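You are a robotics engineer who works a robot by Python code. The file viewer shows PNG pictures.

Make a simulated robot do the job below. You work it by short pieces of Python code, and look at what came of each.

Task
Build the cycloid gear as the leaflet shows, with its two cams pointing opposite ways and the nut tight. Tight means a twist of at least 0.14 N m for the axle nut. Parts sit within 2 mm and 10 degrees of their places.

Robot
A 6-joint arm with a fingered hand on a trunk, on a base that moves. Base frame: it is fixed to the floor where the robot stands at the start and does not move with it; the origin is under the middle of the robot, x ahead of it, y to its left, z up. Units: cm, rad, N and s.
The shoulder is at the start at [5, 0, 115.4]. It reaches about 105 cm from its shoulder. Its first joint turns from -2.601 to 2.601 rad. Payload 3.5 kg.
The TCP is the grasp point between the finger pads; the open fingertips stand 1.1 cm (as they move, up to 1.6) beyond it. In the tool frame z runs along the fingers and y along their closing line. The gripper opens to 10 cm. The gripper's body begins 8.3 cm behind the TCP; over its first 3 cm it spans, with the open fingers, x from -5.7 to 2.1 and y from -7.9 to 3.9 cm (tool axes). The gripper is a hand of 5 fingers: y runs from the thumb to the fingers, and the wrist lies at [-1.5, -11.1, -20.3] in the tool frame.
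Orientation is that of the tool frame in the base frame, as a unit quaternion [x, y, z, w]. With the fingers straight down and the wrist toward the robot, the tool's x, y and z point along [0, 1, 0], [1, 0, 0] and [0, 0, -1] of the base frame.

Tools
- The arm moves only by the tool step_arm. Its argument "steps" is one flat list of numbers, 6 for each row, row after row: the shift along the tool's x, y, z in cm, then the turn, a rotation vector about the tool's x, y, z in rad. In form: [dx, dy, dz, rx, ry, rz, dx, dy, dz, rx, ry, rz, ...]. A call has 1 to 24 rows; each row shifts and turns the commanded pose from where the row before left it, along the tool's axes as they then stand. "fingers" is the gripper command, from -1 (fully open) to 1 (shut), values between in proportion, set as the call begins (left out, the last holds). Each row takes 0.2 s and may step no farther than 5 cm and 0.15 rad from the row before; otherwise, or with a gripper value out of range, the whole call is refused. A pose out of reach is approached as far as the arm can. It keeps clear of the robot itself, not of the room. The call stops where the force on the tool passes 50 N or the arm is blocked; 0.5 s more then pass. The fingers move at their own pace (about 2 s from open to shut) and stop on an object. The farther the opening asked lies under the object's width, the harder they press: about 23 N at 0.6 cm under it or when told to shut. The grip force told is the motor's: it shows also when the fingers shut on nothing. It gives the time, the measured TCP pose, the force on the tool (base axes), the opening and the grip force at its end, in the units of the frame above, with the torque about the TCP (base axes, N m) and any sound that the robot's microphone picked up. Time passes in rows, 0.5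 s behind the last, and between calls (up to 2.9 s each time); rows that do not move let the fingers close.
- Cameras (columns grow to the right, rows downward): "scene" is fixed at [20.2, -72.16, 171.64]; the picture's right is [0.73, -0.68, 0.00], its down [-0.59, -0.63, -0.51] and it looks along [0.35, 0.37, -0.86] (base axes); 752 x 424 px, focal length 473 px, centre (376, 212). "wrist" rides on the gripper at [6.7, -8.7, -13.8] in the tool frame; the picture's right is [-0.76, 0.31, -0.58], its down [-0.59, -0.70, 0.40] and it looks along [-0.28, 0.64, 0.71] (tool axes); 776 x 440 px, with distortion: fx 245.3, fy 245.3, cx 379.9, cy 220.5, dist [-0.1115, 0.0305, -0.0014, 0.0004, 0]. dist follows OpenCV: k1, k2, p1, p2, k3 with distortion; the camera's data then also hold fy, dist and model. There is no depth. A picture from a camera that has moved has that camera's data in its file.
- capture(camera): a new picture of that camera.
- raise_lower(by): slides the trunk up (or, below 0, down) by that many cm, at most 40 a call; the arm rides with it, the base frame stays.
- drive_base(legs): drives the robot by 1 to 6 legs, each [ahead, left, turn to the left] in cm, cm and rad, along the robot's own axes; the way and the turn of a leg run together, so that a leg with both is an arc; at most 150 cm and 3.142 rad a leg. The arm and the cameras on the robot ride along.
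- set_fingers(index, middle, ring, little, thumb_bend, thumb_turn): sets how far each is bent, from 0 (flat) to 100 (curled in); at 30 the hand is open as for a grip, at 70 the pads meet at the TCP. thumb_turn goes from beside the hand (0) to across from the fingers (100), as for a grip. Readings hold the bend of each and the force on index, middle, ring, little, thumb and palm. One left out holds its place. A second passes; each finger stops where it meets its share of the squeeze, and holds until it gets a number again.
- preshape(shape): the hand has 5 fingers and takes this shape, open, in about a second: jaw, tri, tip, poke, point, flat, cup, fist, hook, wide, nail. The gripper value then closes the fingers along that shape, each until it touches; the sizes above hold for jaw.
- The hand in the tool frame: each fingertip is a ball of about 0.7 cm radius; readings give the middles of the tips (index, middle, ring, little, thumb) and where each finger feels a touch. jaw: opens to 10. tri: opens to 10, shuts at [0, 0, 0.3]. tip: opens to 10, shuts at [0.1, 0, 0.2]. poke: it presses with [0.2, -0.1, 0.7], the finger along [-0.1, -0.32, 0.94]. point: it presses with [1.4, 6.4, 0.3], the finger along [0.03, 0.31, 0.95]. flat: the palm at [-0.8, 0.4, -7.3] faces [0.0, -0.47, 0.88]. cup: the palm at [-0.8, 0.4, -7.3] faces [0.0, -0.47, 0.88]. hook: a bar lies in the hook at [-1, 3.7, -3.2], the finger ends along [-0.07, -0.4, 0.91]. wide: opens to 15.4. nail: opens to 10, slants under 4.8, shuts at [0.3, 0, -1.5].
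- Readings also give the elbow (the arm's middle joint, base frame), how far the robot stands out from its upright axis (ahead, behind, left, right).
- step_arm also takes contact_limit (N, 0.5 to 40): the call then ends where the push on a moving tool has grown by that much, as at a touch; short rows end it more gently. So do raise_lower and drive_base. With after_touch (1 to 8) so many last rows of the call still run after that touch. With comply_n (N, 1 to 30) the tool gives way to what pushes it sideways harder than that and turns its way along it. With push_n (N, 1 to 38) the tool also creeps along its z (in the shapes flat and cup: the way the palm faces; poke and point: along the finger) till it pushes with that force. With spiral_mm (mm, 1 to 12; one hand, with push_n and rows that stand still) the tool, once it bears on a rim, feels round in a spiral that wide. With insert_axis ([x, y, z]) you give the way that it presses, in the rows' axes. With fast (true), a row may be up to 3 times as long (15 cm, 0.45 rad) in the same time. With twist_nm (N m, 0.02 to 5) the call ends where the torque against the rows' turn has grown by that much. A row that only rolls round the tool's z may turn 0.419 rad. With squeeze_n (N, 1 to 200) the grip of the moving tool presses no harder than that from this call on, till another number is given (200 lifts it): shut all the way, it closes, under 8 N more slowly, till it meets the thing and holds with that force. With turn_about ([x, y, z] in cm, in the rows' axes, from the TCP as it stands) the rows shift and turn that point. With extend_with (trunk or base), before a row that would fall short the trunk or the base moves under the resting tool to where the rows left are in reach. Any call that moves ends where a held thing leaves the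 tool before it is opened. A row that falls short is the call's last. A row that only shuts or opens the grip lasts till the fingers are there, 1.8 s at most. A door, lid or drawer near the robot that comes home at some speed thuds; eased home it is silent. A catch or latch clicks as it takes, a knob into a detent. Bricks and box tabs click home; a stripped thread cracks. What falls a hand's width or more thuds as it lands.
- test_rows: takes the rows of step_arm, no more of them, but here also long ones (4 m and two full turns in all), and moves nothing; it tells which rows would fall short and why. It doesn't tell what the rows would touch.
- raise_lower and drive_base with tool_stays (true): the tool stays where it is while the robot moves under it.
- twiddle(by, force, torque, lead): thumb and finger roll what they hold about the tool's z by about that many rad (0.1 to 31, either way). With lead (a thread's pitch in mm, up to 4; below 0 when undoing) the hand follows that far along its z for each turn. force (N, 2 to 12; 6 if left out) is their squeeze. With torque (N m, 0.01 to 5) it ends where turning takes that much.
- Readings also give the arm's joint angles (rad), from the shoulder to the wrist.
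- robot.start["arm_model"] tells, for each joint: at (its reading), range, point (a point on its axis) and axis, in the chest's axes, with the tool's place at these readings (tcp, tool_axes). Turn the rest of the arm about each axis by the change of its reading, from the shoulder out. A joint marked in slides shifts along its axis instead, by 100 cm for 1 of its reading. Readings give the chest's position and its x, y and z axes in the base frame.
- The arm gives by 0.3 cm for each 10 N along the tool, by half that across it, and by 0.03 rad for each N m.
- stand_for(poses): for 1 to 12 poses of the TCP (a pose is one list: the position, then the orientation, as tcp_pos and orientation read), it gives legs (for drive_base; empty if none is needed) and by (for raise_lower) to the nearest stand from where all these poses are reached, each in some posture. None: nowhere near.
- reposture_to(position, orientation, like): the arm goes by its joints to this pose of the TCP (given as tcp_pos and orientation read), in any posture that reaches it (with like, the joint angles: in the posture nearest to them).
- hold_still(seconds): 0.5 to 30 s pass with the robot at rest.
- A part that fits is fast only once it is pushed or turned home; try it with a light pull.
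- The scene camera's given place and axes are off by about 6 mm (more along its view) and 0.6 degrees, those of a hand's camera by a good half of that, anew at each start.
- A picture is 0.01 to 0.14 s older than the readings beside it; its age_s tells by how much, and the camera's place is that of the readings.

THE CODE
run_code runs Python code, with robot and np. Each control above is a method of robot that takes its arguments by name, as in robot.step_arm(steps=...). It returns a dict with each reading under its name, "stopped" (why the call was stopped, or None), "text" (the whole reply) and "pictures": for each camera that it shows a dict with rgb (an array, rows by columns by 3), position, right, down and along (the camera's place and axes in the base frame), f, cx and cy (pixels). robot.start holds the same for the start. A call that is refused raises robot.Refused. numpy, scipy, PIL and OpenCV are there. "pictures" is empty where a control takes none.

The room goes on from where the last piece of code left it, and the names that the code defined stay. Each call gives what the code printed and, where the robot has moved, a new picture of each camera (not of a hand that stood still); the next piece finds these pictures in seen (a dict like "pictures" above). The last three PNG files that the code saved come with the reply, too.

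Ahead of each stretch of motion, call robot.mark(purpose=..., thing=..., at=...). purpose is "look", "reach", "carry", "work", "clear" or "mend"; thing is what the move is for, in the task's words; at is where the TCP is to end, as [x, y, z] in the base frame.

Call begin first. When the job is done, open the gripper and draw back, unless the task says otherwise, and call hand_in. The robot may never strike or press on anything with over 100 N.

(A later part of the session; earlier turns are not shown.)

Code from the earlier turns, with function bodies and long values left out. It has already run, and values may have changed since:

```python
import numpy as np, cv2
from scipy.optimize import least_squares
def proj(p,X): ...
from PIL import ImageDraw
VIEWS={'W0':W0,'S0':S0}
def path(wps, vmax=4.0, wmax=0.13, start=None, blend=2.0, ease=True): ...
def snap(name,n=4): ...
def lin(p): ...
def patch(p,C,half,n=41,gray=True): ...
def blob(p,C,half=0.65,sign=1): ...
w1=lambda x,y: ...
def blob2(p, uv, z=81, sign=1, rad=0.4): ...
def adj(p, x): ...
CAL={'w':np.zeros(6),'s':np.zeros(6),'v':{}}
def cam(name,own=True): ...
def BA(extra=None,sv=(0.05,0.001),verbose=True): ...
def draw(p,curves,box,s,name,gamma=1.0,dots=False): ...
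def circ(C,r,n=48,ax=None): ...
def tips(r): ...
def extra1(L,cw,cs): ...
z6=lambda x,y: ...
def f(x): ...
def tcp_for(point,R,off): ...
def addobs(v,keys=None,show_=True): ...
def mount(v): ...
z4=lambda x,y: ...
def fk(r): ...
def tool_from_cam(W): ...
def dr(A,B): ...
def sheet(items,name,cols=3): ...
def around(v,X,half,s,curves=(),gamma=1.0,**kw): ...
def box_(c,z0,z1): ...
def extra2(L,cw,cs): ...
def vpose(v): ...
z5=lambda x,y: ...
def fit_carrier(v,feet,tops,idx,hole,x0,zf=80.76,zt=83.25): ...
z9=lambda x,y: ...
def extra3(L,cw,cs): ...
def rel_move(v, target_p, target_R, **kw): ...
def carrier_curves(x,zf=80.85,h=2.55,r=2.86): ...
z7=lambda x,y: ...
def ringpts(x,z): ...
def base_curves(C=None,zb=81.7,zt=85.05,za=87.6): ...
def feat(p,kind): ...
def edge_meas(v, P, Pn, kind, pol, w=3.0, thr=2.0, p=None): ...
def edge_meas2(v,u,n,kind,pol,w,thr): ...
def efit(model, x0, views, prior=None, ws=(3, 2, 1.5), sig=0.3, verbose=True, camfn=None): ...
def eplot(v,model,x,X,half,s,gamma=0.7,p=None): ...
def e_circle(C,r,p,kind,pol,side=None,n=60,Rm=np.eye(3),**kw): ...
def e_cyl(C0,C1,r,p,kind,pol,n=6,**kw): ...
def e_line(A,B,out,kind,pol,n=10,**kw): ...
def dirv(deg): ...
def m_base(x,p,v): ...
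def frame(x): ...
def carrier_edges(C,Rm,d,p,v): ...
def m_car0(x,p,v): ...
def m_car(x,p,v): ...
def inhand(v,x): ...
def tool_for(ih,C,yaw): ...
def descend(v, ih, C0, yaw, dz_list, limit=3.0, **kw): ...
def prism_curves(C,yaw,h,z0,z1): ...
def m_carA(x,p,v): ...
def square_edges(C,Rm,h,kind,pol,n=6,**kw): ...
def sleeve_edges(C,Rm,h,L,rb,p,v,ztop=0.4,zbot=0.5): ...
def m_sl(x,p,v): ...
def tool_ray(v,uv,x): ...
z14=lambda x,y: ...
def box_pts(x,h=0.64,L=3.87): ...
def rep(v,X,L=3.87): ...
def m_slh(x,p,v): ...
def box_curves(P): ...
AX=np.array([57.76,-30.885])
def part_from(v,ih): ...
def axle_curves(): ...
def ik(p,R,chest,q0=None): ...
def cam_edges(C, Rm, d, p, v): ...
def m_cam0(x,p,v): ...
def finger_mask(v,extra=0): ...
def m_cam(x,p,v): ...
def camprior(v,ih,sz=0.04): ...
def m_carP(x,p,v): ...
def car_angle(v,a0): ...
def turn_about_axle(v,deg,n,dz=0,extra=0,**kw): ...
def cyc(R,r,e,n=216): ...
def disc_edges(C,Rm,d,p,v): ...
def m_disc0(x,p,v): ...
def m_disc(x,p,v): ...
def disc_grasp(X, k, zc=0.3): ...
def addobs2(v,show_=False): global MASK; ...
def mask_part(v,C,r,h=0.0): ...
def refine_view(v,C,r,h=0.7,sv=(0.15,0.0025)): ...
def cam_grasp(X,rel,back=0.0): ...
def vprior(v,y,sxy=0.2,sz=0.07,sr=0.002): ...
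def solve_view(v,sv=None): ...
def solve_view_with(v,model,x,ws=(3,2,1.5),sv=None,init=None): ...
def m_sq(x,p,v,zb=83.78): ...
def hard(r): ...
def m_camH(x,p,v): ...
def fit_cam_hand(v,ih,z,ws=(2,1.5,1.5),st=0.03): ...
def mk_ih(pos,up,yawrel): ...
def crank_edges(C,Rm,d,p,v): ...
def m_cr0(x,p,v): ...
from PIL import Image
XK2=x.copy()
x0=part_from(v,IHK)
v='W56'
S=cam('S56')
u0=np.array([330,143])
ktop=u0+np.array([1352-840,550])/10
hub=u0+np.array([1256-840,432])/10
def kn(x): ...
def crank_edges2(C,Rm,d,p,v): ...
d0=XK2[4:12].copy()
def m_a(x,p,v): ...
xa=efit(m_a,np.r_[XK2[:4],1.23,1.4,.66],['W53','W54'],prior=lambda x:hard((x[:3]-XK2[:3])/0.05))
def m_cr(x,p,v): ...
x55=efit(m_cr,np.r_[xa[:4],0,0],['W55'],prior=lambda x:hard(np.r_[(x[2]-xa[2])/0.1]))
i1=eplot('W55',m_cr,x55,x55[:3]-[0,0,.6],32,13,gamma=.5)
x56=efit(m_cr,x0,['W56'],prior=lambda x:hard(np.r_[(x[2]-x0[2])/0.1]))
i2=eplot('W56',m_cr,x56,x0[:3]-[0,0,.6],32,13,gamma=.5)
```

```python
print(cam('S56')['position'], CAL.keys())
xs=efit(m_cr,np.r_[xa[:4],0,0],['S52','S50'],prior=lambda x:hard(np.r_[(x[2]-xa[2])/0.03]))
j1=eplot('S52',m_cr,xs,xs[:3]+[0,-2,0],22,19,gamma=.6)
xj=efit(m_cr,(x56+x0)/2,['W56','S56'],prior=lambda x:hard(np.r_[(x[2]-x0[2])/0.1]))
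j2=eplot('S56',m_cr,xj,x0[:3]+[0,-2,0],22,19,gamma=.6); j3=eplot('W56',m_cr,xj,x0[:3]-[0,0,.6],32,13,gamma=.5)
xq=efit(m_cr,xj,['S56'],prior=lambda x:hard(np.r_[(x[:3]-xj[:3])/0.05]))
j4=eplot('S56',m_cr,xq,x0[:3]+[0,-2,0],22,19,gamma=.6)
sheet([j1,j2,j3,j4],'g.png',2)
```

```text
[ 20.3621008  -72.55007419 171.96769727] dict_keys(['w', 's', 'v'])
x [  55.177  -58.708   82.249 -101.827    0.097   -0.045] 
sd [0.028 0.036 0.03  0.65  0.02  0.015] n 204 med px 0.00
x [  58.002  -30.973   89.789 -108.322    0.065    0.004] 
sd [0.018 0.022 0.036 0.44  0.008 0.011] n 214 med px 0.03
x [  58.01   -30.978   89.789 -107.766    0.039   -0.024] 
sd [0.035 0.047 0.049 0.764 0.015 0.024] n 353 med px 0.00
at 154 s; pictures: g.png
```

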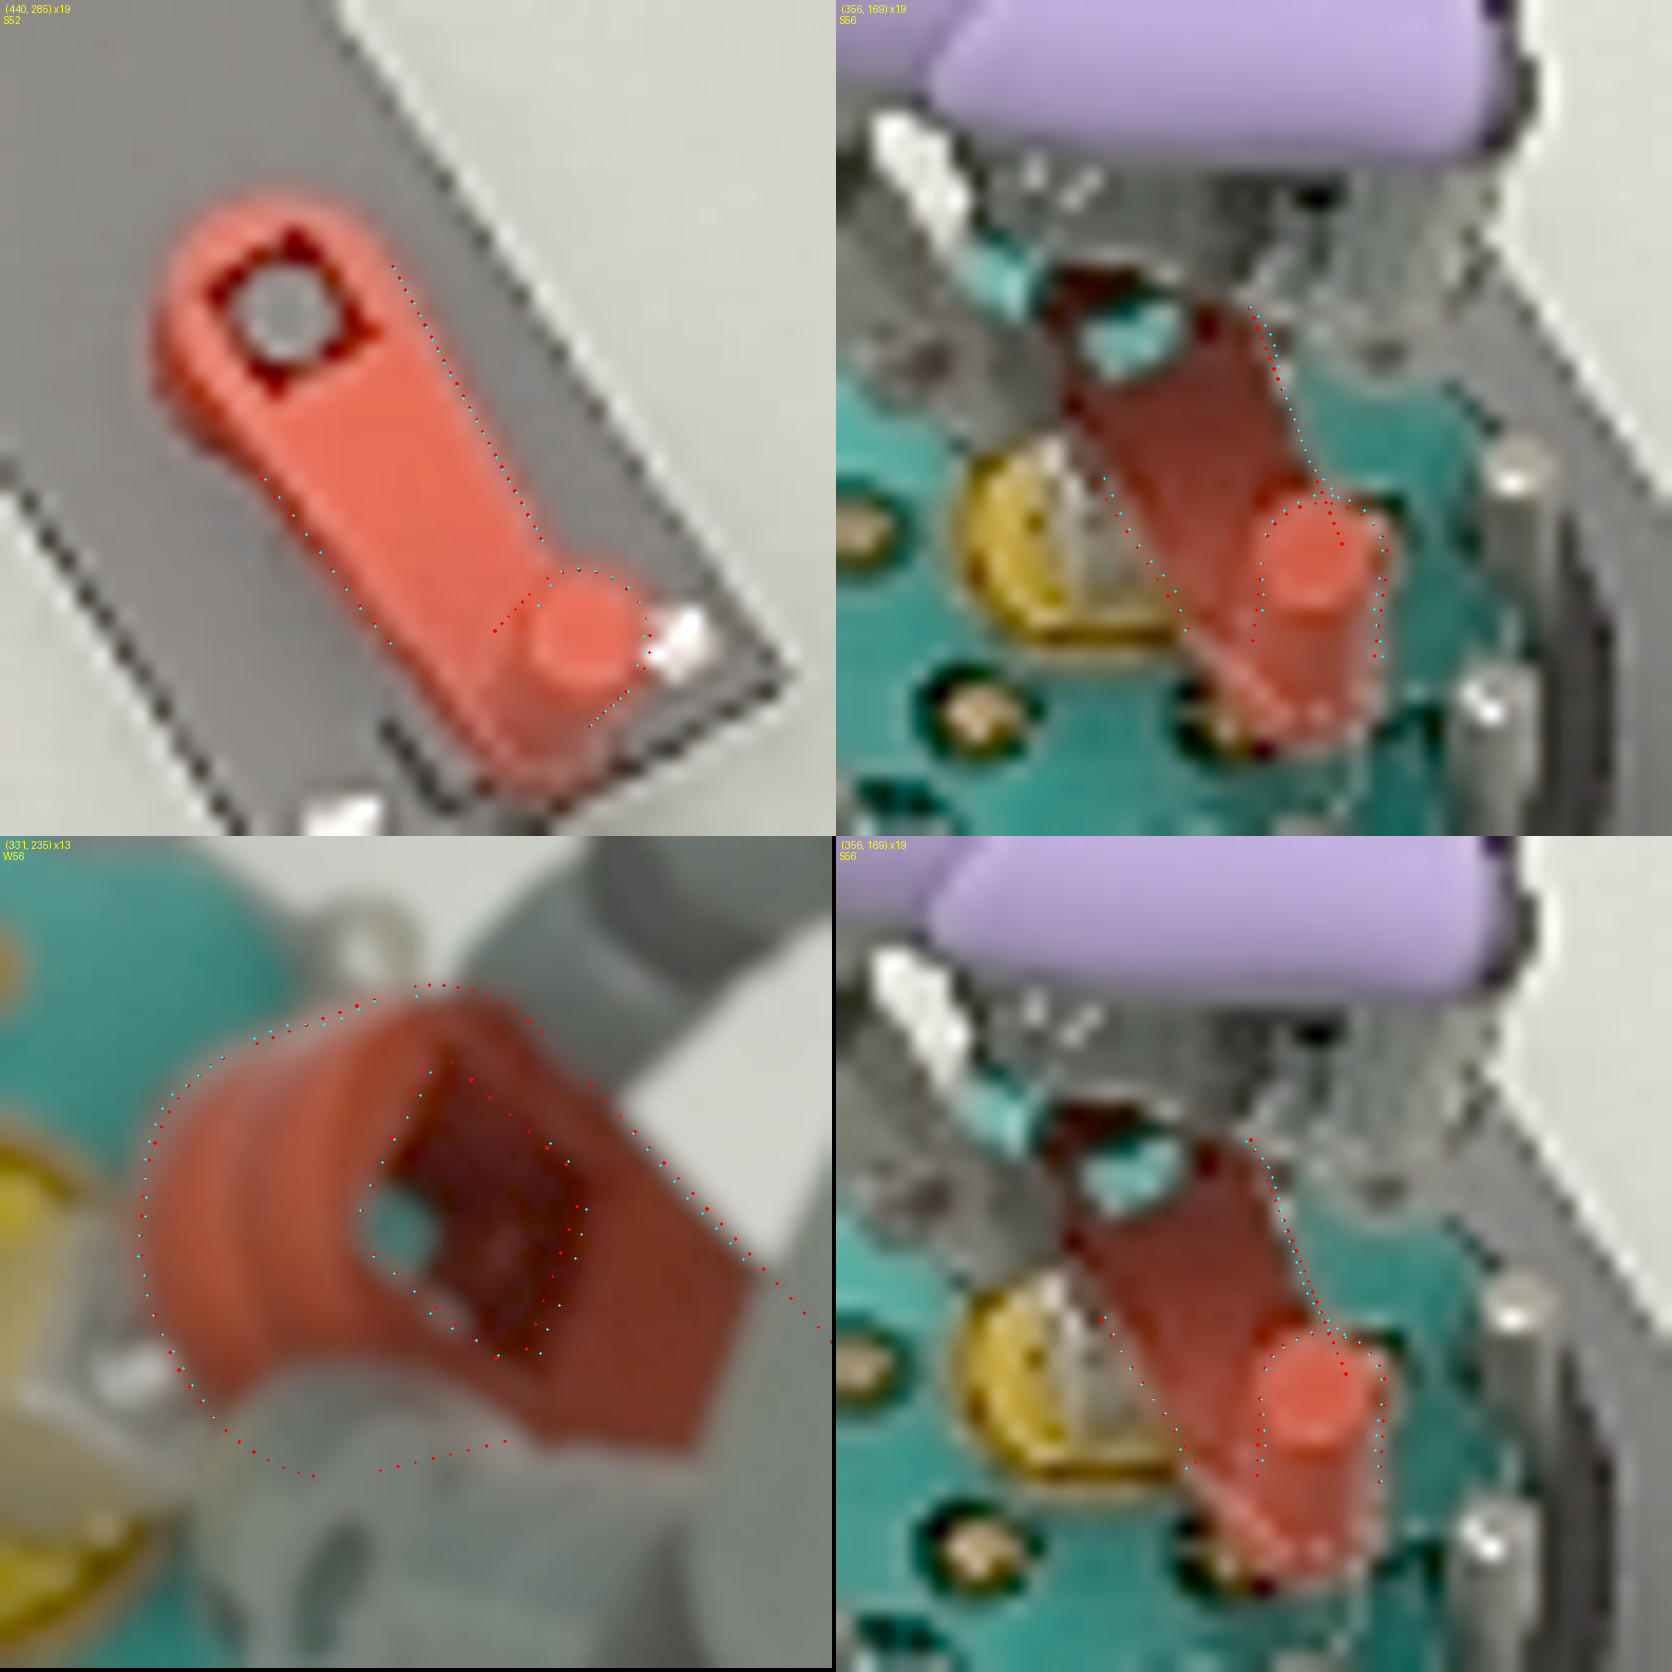

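```python
for vv in ('W53','W54'):
    _=efit(m_cr,np.r_[xa[:4],0,0],[vv],prior=lambda x:hard(np.r_[(x[2]-xa[2])/0.05]))
def lum(v,X,half,s,lo=None,hi=None):
    p=cam(v); u=np.round(proj(p,X)).astype(int); a=VIEWS[v]['rgb'][u[1]-half:u[1]+half,u[0]-half:u[0]+half].astype(float)@[.299,.587,.114]
    lo=lo if lo is not None else np.percentile(a,1); hi=hi or np.percentile(a,85)
    im=Image.fromarray((np.clip((a-lo)/(hi-lo),0,1)**0.8*255).astype(np.uint8)).resize((2*half*s,2*half*s),Image.BICUBIC).convert('RGB'); ImageDraw.Draw(im).text((3,3),'%s %s x%d'%(v,u-half,s),fill=(255,255,0)); return im
sheet([lum('W54',xa[:3]-[0,0,.6],30,14),lum('W56',x0[:3]-[0,0,.6],30,14),lum('S52',xa[:3]+[0,-2,0],21,20),lum('S56',x0[:3]+[0,-2,0],21,20)],'g.png',2)
```

```text
x [  55.049  -58.982   82.24  -104.169   -0.041    0.007] 
sd [0.017 0.019 0.039 0.458 0.011 0.011] n 195 med px 0.01
x [  55.022  -58.968   82.278 -102.771   -0.038    0.001] 
sd [0.019 0.024 0.036 0.805 0.01  0.01 ] n 190 med px 0.02
at 154 s; pictures: g.png
```

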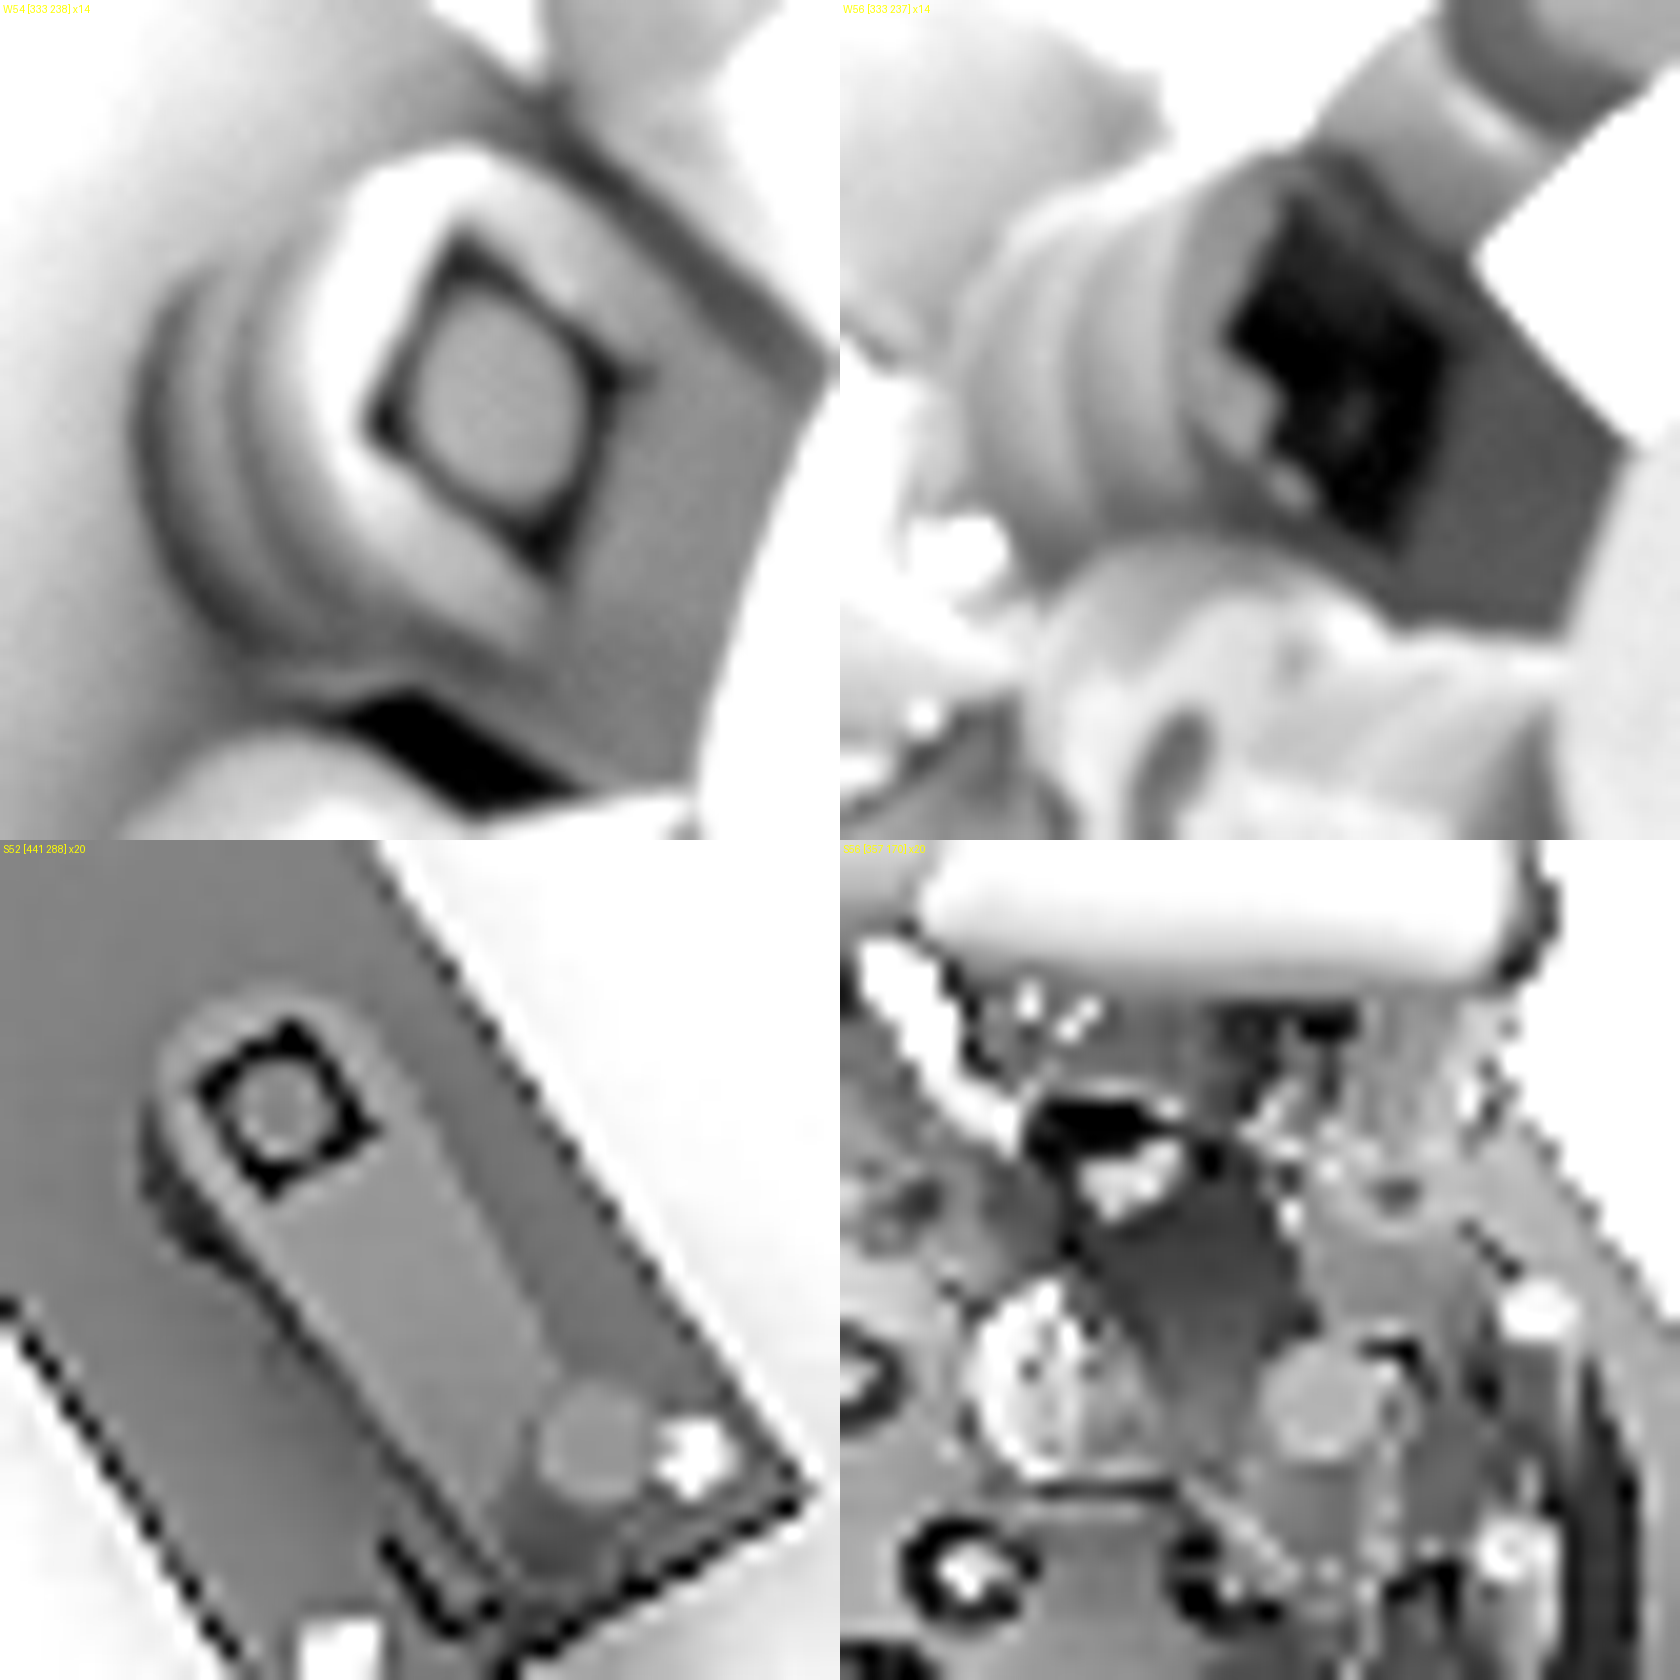

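```python
XT=np.r_[55.05,-59.0,82.25,-103.5,0,0]
def kp(x,v):
    C,Rm=frame(x); p=cam(v); h=0.70
    if v[0]=='S': return np.array([proj(p,C+Rm@q) for q in ([4.8,0,2.3],[h,0,0])]).ravel()
    cs=[proj(p,C+Rm@q) for q in ([-h,h,0],[h,h,0],[h,-h,0],[-h,-h,0])]
    a=np.radians(np.arange(0,360,3.)); ring=lambda r,z: proj(p,C+(Rm@np.c_[r*np.cos(a),r*np.sin(a),z+0*a].T).T)
    return np.r_[np.ravel(cs),ring(1.25,-1.5)[:,0].min(),ring(1.25,-.65)[:,0].min(),ring(1.25,0)[:,0].min(),ring(1.25,0)[:,1].min()]
o54=np.array([365.7,253.9,379.8,264.8,372.6,280.1,358.9,268.4,342.3,349.4,354.8,238+145/14])
o56=np.array([365.6,250.2,378.4,262.0,373.4,277.4,358,265.6,340.5,349.1,356.2,237+148/14])
s52=np.array([470.75,318.0,457.25,304.2]); s56=np.array([381.1,198.15,373.1,187.55])
bw=o54-kp(XT,'W54'); bs=s52-kp(XT,'S52'); print(bw.round(1),bs.round(1))
def flank(x):
    C,Rm=frame(x); al=np.arcsin((1.25-0.8)/4.8); nn=np.array([np.sin(al),np.cos(al),0]); A=proj(cam('W56'),C+Rm@(1.25*nn)); B=proj(cam('W56'),C+Rm@([2.4,0,0]+1.025*nn)); t=(B-A)/np.linalg.norm(B-A); n=np.array([-t[1],t[0]])
    return (np.array(FL)-A)@n
g=VIEWS['W56']['rgb'].astype(float)@[.299,.587,.114]; FL=[]
for row in range(258,268):
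    seg=g[row,372:395]; i=np.argmin(seg[:18]); hi=seg[i:].max(); lo=np.median(seg[max(0,i-2):i+1]); mid=((hi**2.2+lo**2.2)/2)**(1/2.2)*0.5+0.25*(hi+lo)
    j=i+np.argmax(seg[i:]>mid); FL.append([372+j-1+(mid-seg[j-1])/(seg[j]-seg[j-1])+0.5,row+0.5])
print(np.round(FL,1).tolist())
for wS in (0.3,0.6):
    f=lambda x:np.r_[(kp(x,'W56')+bw-o56)/0.7,((kp(x,'S56')+bs-s56)[:2]-(kp(x,'S56')+bs-s56)[2:])/wS,(kp(x,'S56')+bs-s56)[2:]/0.8,(x[2]-x0[2]-0.03)/0.1,(flank(x)-flank(x).mean())/0.3,flank(x).mean()/0.7]
    s=least_squares(f,xj); print(s.x.round(3),np.sqrt(np.diag(np.linalg.inv(s.jac.T@s.jac))).round(3),'\n',s.fun.round(1))
print(inhand('W56',s.x))
```

```text
[ 0.5  0.9  1.2  0.5  0.3 -0.3  0.9 -0.8  0.5  0.7  0.5 -1. ] [-0.2 -0.3  0.2 -0.2]
[[381.5, 258.5], [382.4, 259.5], [383.2, 260.5], [384.1, 261.5], [385.0, 262.5], [385.9, 263.5], [386.8, 264.5], [387.6, 265.5], [388.3, 266.5], [388.8, 267.5]]
[  57.94   -30.96    89.918 -109.428    0.085    0.004] [0.043 0.059 0.079 1.003 0.014 0.031] 
 [ 0.   1.4  0.5  1.  -1.9  0.4  1.8 -0.4  1.   0.2 -1.2 -2.7  0.3 -0.  -0.3  0.   0.  -0.4 -0.3 -0.1 -0.2 -0.1 -0.3 -0.4 -0.1  0.5  1.4 -0.6]
[  57.939  -30.958   89.919 -109.117    0.09     0.006] [0.043 0.06  0.079 1.268 0.02  0.038] 
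 [-0.1  1.4  0.4  0.9 -1.9  0.3  1.9 -0.3  1.   0.2 -1.1 -2.7  0.4  0.  -0.3  0.   0.1 -0.4 -0.3 -0.2 -0.2 -0.1 -0.3 -0.4 -0.1  0.5  1.5 -0.6]
(array([ 0.25944516, -0.23744196, -0.21185756]), array([[-0.98105815, -0.00413037, -0.19366942],
       [-0.01463868,  0.99849467,  0.05285936],
       [ 0.19315956,  0.05469317, -0.97964179]]))
at 154 s; pictures: none, as the robot has not moved
```

```python
XC56=np.array([57.94,-30.96,89.92,-109.2,0.085,0.004]); IHK=inhand('W56',XC56)
def m_sl(x,p,v):
    C,Rm=frame([x[0],x[1],86.65,x[2],0,0]); h=x[3]; E=[]; vw=Rm.T@(VIEWS[v]['position']-C)
    for k in range(4):
        n=np.array([np.cos(k*np.pi/2),np.sin(k*np.pi/2),0]); t=np.array([-n[1],n[0],0])
        if vw@n>1.5:
            E.append(e_line(C+Rm@(h*n-.75*h*t)-[0,0,1.68],C+Rm@(h*n+.75*h*t)-[0,0,1.68],Rm@n,'yellow',1,n=10,thr=4))
        n2=t
        if (vw@n>0)!=(vw@n2>0):
            q=C+Rm@(h*n+h*n2); E.append(e_line(q-[0,0,1.55],q-[0,0,1.0],Rm@(n+n2),'yellow',1,n=6,thr=4))
    return E
ims=[]
for vv in('W52','W56'):
    xs=efit(m_sl,[AX[0],AX[1],-15,0.65],[vv],prior=lambda x:hard(np.r_[(x[3]-.65)/.03])); ims.append(eplot(vv,m_sl,xs,[AX[0],AX[1],85.7],30,14,gamma=.6))
def sqc(yaw,z,h=.65):
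    C,Rm=frame([AX[0],AX[1],z,yaw,0,0]); return np.array([C+Rm@[a*h,b*h,0] for a,b in((1,1),(1,-1),(-1,-1),(-1,1),(1,1))])
for vv in('W52','W56'): ims.append(around(vv,[AX[0],AX[1],85.7],30,14,[sqc(-15,84.97),sqc(-15,86.65)],gamma=.6))
sheet(ims,'g.png',2)
```

```text
Traceback (most recent call last):
  File "code97", line 14, in <module>
    xs=efit(m_sl,[AX[0],AX[1],-15,0.65],[vv],prior=lambda x:hard(np.r_[(x[3]-.65)/.03])); ims.append(eplot(vv,m_sl,xs,[AX[0],AX[1],85.7],30,14,gamma=.6))
  File "code28", line 47, in efit
    s=least_squares(f,x,loss='cauchy',f_scale=1.5,x_scale='jac',diff_step=None); x=s.x
  File "code28", line 44, in f
    r.append((((np.atleast_2d(proj(p,e['P']))-m)*n).sum(1)[ok])/sig*e.get('w',1))
                ~~~~~~~~~~~~~~~~~~~~~~~~~~~~~^~
ValueError: operands could not be broadcast together with shapes (6,2) (10,2)
at 154 s; pictures: none, as the robot has not moved
```

```python
def m_sl(x,p,v):
    C,Rm=frame([x[0],x[1],86.65,x[2],0,0]); h=x[3]; E=[]; C0,R0=frame([AX[0],AX[1],86.65,-15,0,0]); vw=R0.T@(VIEWS[v]['position']-C0)
    for k in range(4):
        n=np.array([np.cos(k*np.pi/2),np.sin(k*np.pi/2),0]); t=np.array([-n[1],n[0],0])
        if vw@n>1.5:
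            E.append(e_line(C+Rm@(h*n-.75*h*t)-[0,0,1.68],C+Rm@(h*n+.75*h*t)-[0,0,1.68],Rm@n,'yellow',1,n=10,thr=4))
        n2=t
        if (vw@n>0)!=(vw@n2>0):
            q=C+Rm@(h*n+h*n2); E.append(e_line(q-[0,0,1.55],q-[0,0,1.0],Rm@(n+n2),'yellow',1,n=6,thr=4))
    return E
ims=[]
for vv in('W52','W56'):
    xs=efit(m_sl,[AX[0],AX[1],-15,0.65],[vv],prior=lambda x:hard(np.r_[(x[3]-.65)/.03])); ims.append(eplot(vv,m_sl,xs,np.array([AX[0],AX[1],85.7]),30,14,gamma=.6))
def sqc(yaw,z,h=.65):
    C,Rm=frame([AX[0],AX[1],z,yaw,0,0]); return np.array([C+Rm@[a*h,b*h,0] for a,b in((1,1),(1,-1),(-1,-1),(-1,1),(1,1))])
for vv in('W52','W56'): ims.append(around(vv,np.array([AX[0],AX[1],85.7]),30,14,[sqc(-15,84.97),sqc(-15,86.65)],gamma=.6))
sheet(ims,'g.png',2)
```

```text
x [ 57.716 -30.969 -18.553   0.777] 
sd [0.013 0.014 1.373 0.01 ] n 131 med px 0.13
x [ 57.711 -30.846 -14.066   0.669] 
sd [0.008 0.012 1.424 0.006] n 132 med px 0.02
at 154 s; pictures: g.png
```

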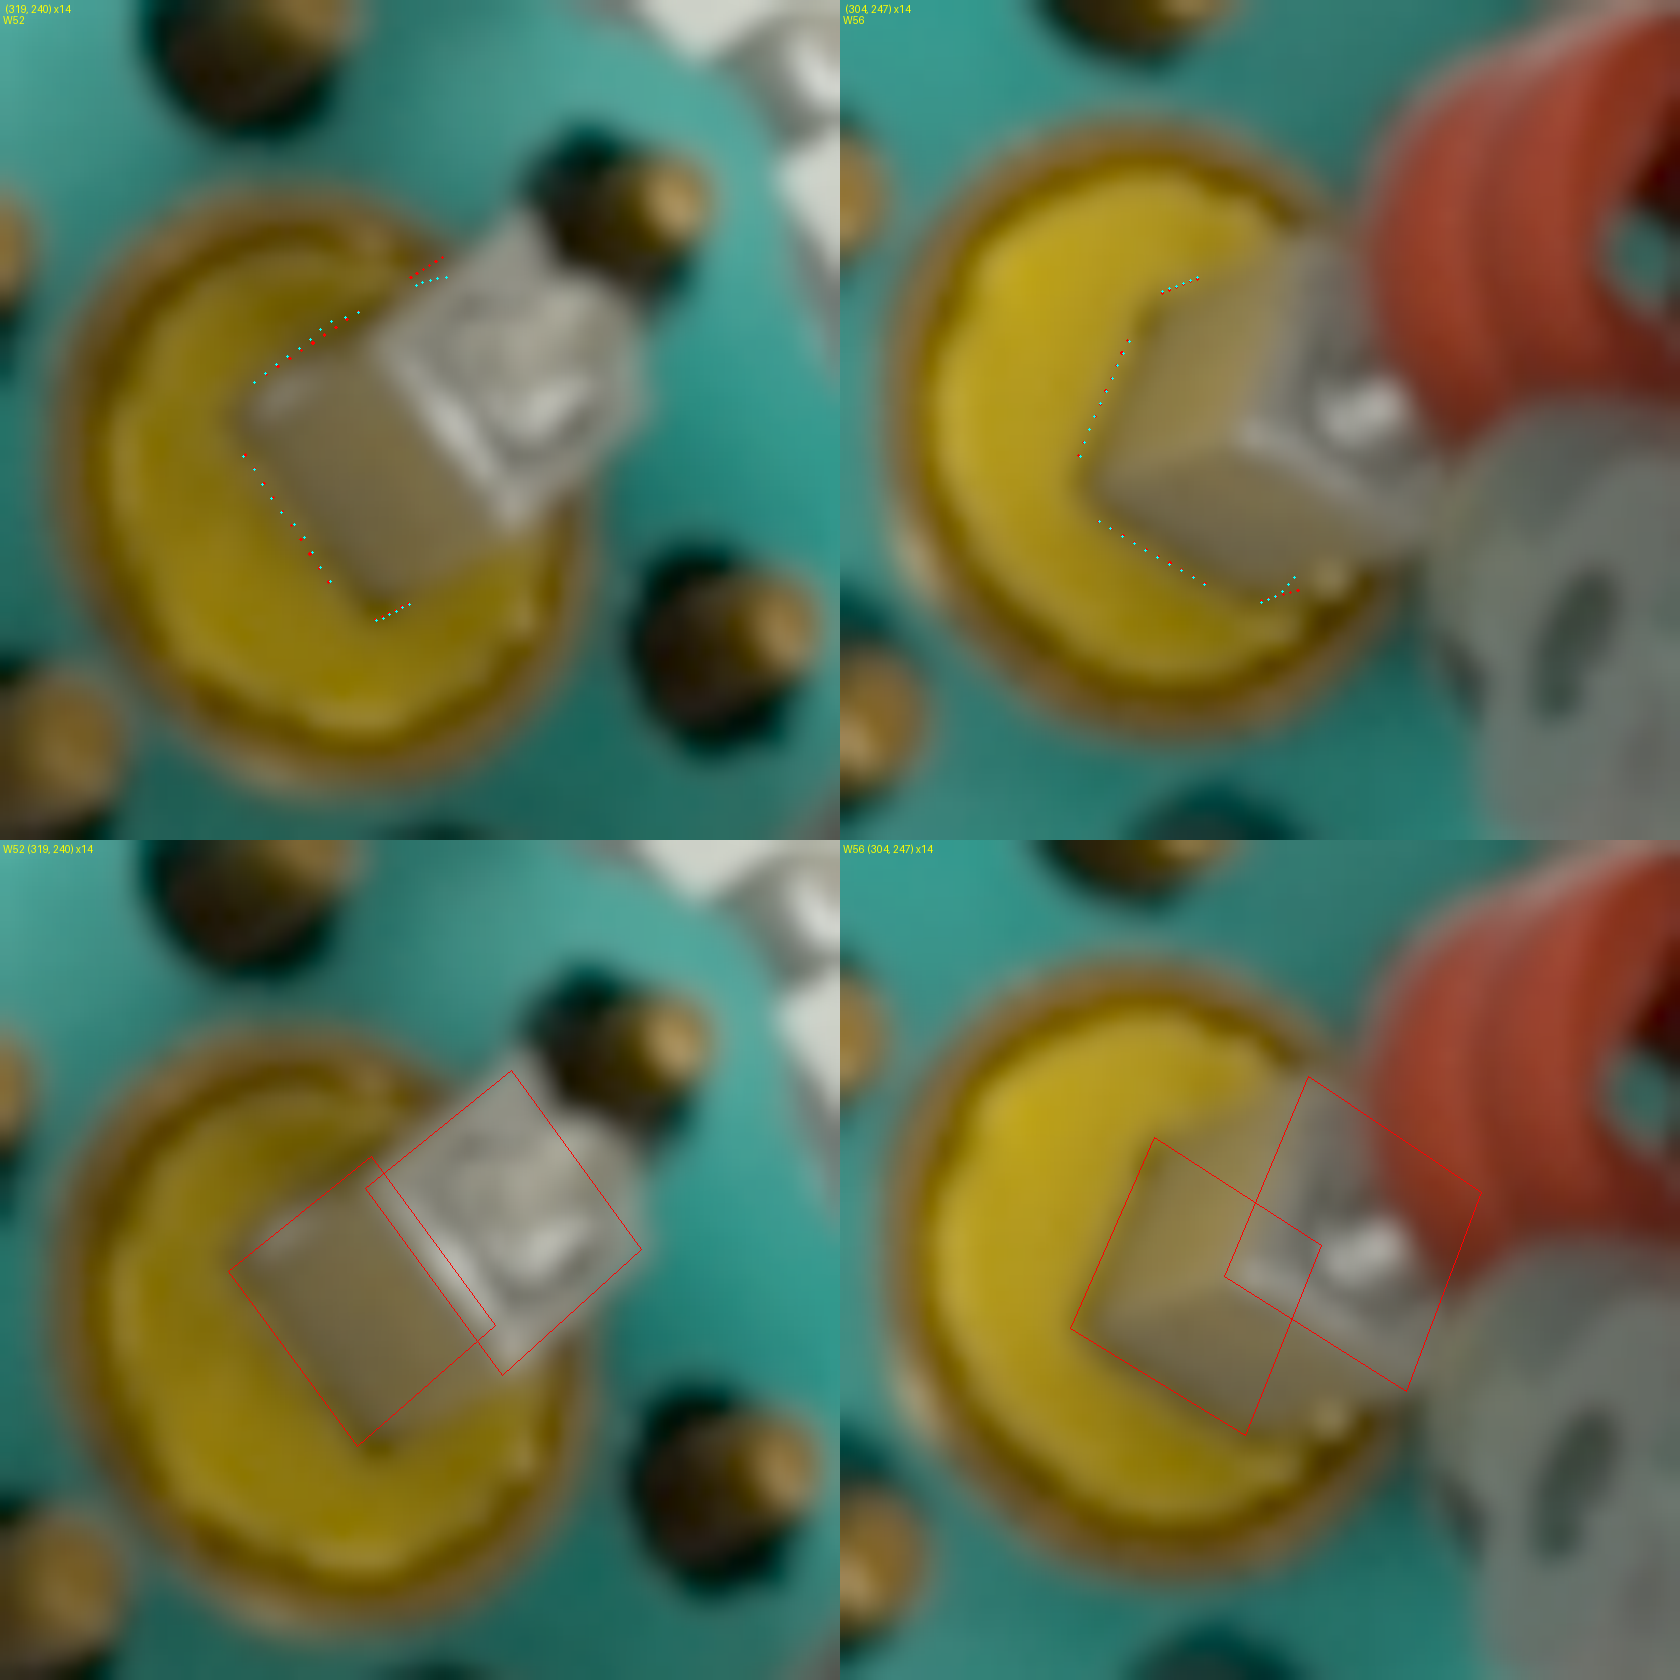

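```python
r=descend('W56',IHK,[AX[0],AX[1],89.75],-105,[0,0.3,0.35,0.35,0.25],limit=2.5)
snap('57'); v='W57'; finger_mask(v); addobs2(v); solve_view(v); print(vpose(v))
x0=part_from(v,IHK); print(x0)
xw=efit(m_cr,x0,[v],prior=lambda x:hard(np.r_[(x[2]-x0[2])/0.05]))
def crk(x):
    C,Rm=frame(x); a=np.radians(np.arange(0,361,10.)); ring=lambda r,z,c=0: C+(Rm@np.c_[c+r*np.cos(a),r*np.sin(a),z+0*a].T).T
    return [ring(1.25,0),ring(1.25,-1.5),np.array([C+Rm@[a_*.68,b*.68,0] for a_,b in((1,1),(1,-1),(-1,-1),(-1,1),(1,1))]),ring(.6,2.3,4.8),ring(.8,0,4.8)]
X=np.array([AX[0],AX[1],87.2])
sheet([around(v,X,35,12,gamma=.6),around(v,X,35,12,crk(x0)+[sqc(-15,84.97),sqc(-15,86.65)],gamma=.6),around('S57',X+[0,-2,0],21,20,gamma=.6),around('S57',X+[0,-2,0],21,20,crk(x0),gamma=.6)],'g.png',2)
```

```text
t 155.4 tcp [ 58.14 -31.17  88.46] yaw -14.26 z-axis [-0.0029 -0.201  -0.9796] F [0.5, 0.0, 0.1] M [-0.02, -0.02, 0.02] open 2.35 grip 12.7 ff [11.5, 0.1, 0.1, 0.0, 11.4, 0.0] STOP: None
    touch [[0.15, 1.2, 0.31], None, None, None, [0.16, -1.33, 0.17]]
    joints allow a turn about the tool's z of [2.094, -2.793]
W57 ['bFL', 'bFR', 'bBL', 'dFR', 'dBR', 'cFL'] world shift [-0.1  -0.04 -0.04] max res 0.31
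(array([ 57.92484277, -31.11447072,  88.35716711]), array([[ 0.24815235,  0.96871832, -0.00228623],
       [ 0.94916047, -0.24361282, -0.19936699],
       [-0.19368741,  0.04730338, -0.97992223]]))
[  57.76087612  -30.77015652   88.50412384 -105.0340309    -0.00307148    0.00308327]
x [  57.742  -30.71    88.529 -110.376   -0.047   -0.046] 
sd [0.023 0.032 0.041 0.941 0.011 0.014] n 161 med px 0.02
at 155 s; pictures: scene, wrist, g.png
```

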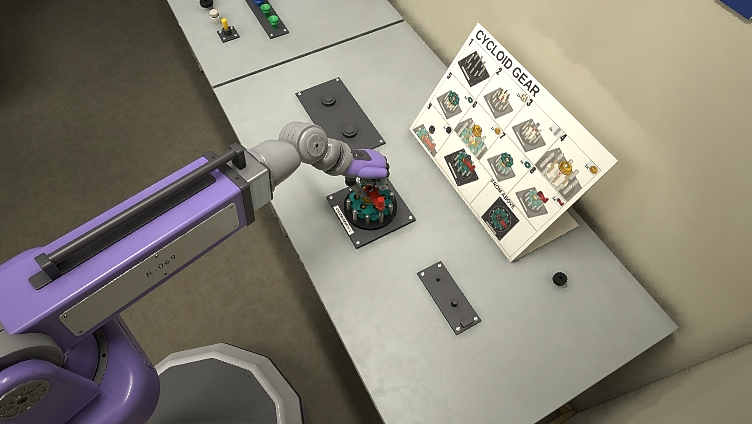

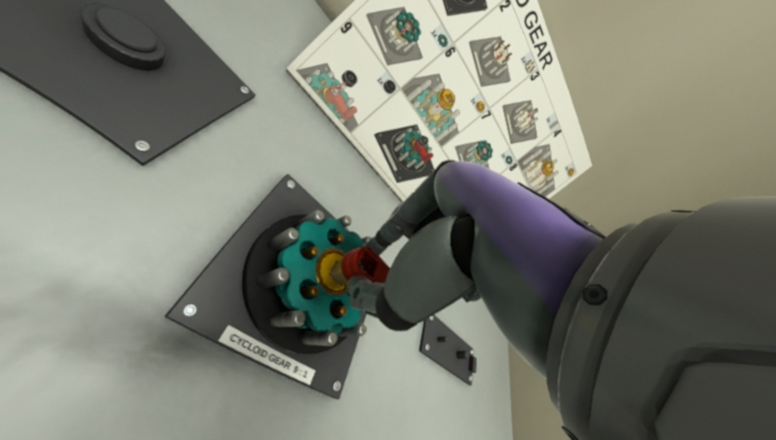

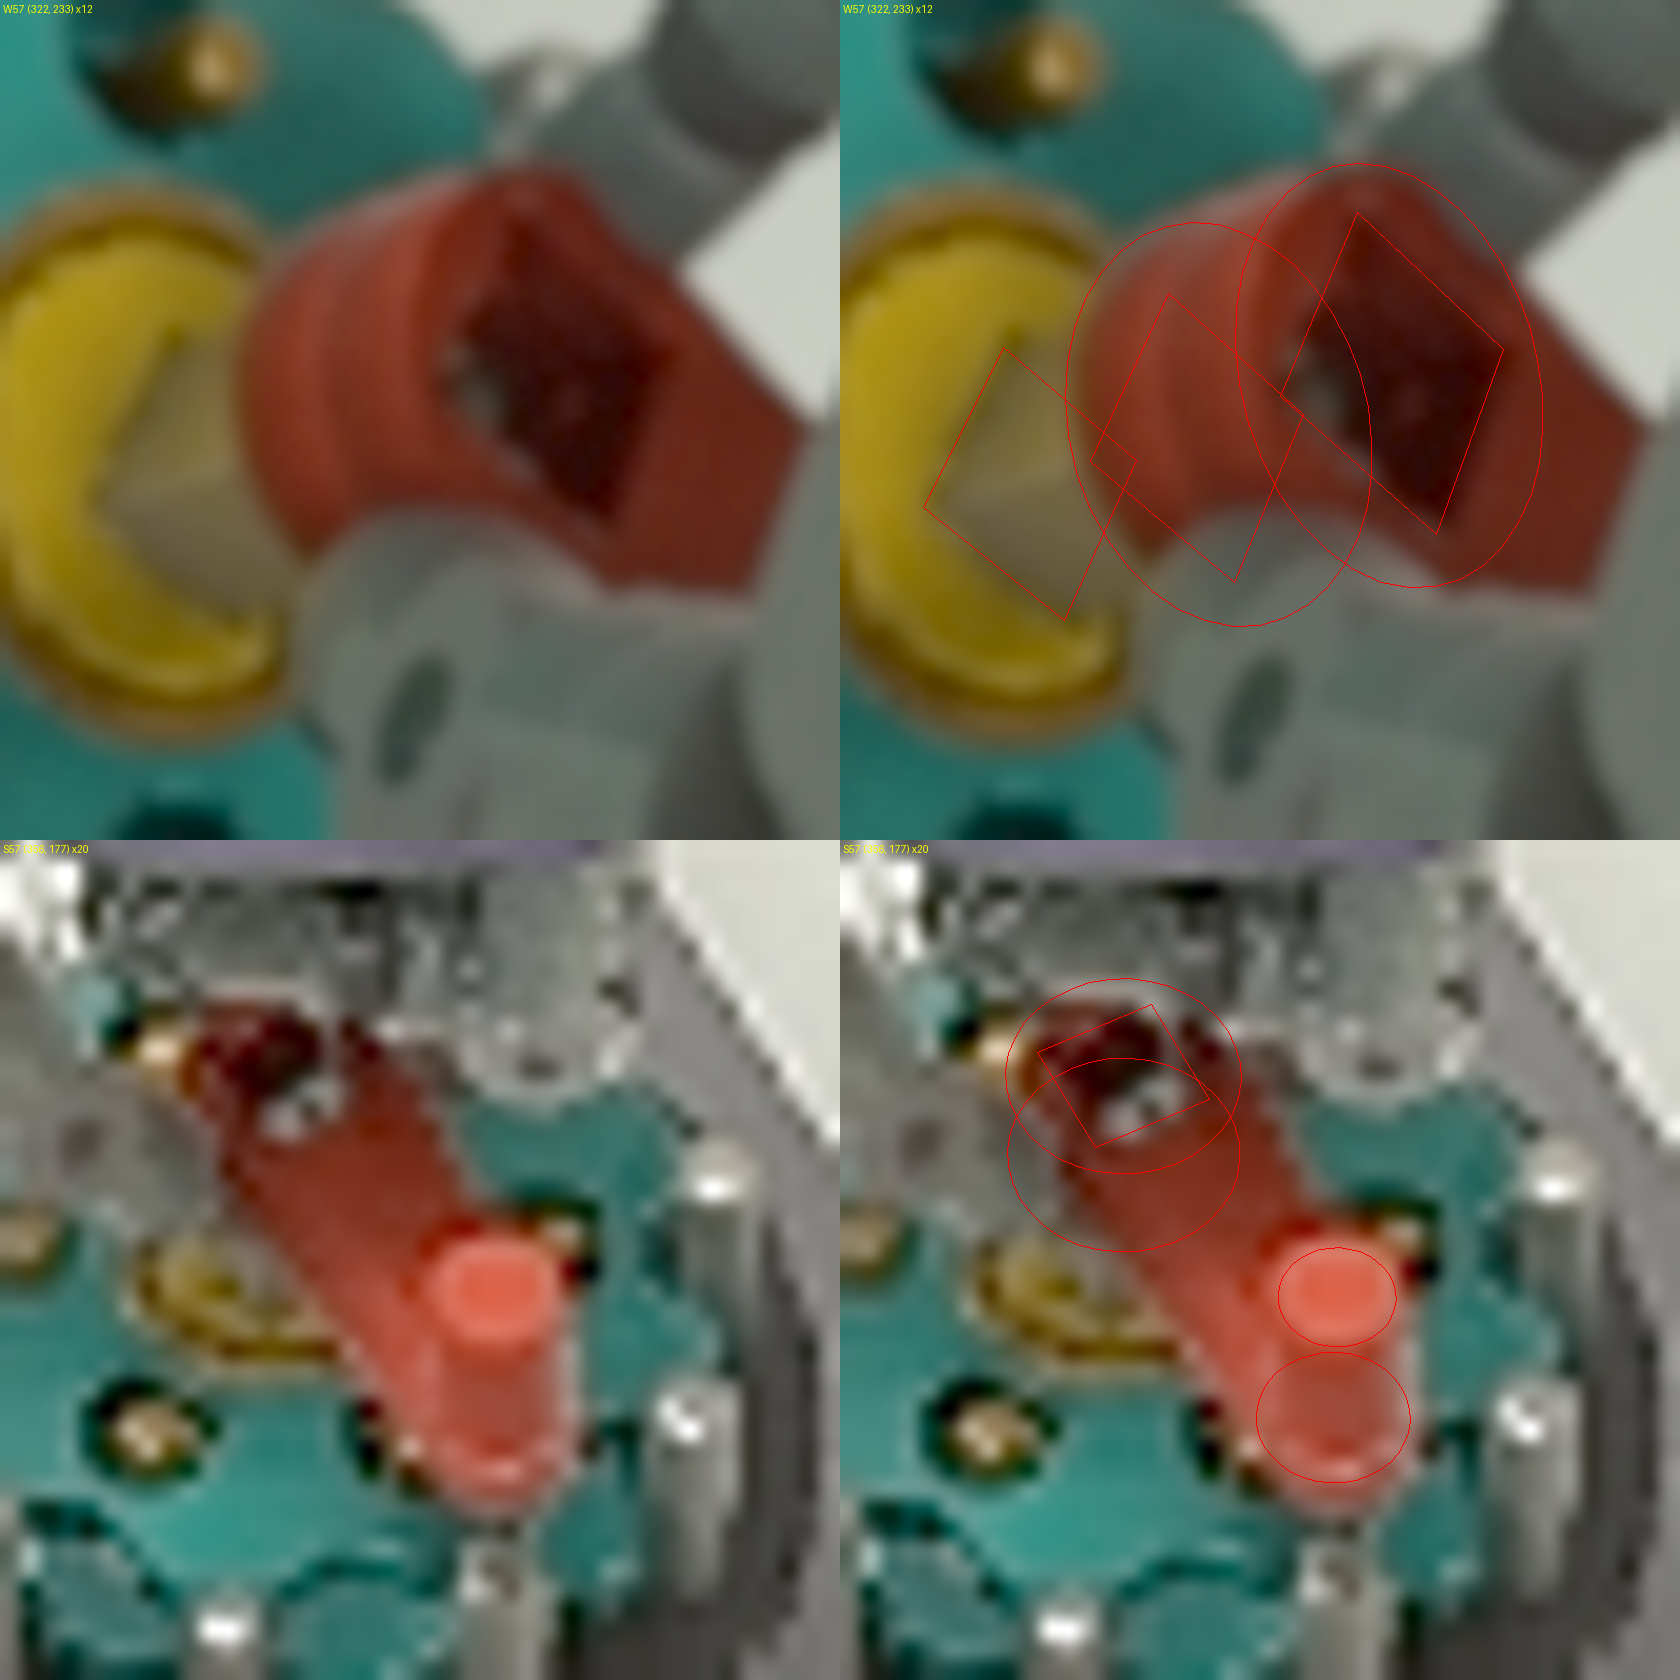

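```python
r=descend('W57',IHK,[AX[0],AX[1],88.45],-105,[0,0.1,0.12,0.12,0.12,0.15,0.2,0.25,0.25,0.25,0.2,0.15,0.12,0.1,0.1,0.1],limit=2.5)
snap('58'); v='W58'; finger_mask(v); addobs2(v); solve_view(v); print(vpose(v))
x0=part_from(v,IHK); print(x0)
X=np.array([AX[0],AX[1],86.5])
sheet([around(v,X,35,12,gamma=.6),around(v,X,35,12,crk(x0)+[sqc(-15,84.97),sqc(-15,86.65)],gamma=.6),around('S58',X+[0,-2,0],21,20,gamma=.6),around('S58',X+[0,-2,0],21,20,crk(x0),gamma=.6)],'g.png',2)
```

```text
t 156.8 tcp [ 58.27 -31.08  88.22] yaw -14.26 z-axis [ 0.0021 -0.1947 -0.9809] F [-0.2, 0.3, 0.3] M [0.02, 0.05, -0.02] open 2.18 grip 12.5 ff [10.4, 0.0, 0.1, 0.0, 11.0, 0.0] STOP: stopped in row 4: the force on the tool changed by as much as was asked; the commanded pose now lies on the row's line, as far along as the tool got
    touch [[0.12, 1.09, 0.25], None, None, None, [0.04, -1.42, 0.36]]
    joints allow a turn about the tool's z of [2.094, -2.793]
    stopped in row 4 the force on the tool changed by as much as was asked; the commanded pose now lies on the row's line, as far along as the tool got
W58 ['bFL', 'bFR', 'bBL', 'dFR', 'dBR', 'cFL'] world shift [-0.03 -0.02 -0.12] max res 0.26
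(array([ 57.98284209, -31.21997588,  88.30997119]), array([[ 0.24923237,  0.96844062,  0.00244892],
       [ 0.95032329, -0.24408135, -0.19315782],
       [-0.18646414,  0.05046844, -0.98116464]]))
[  57.81821403  -30.87656967   88.45830657 -105.04344846    0.00326099   -0.00177867]
at 157 s; pictures: scene, wrist, g.png
```

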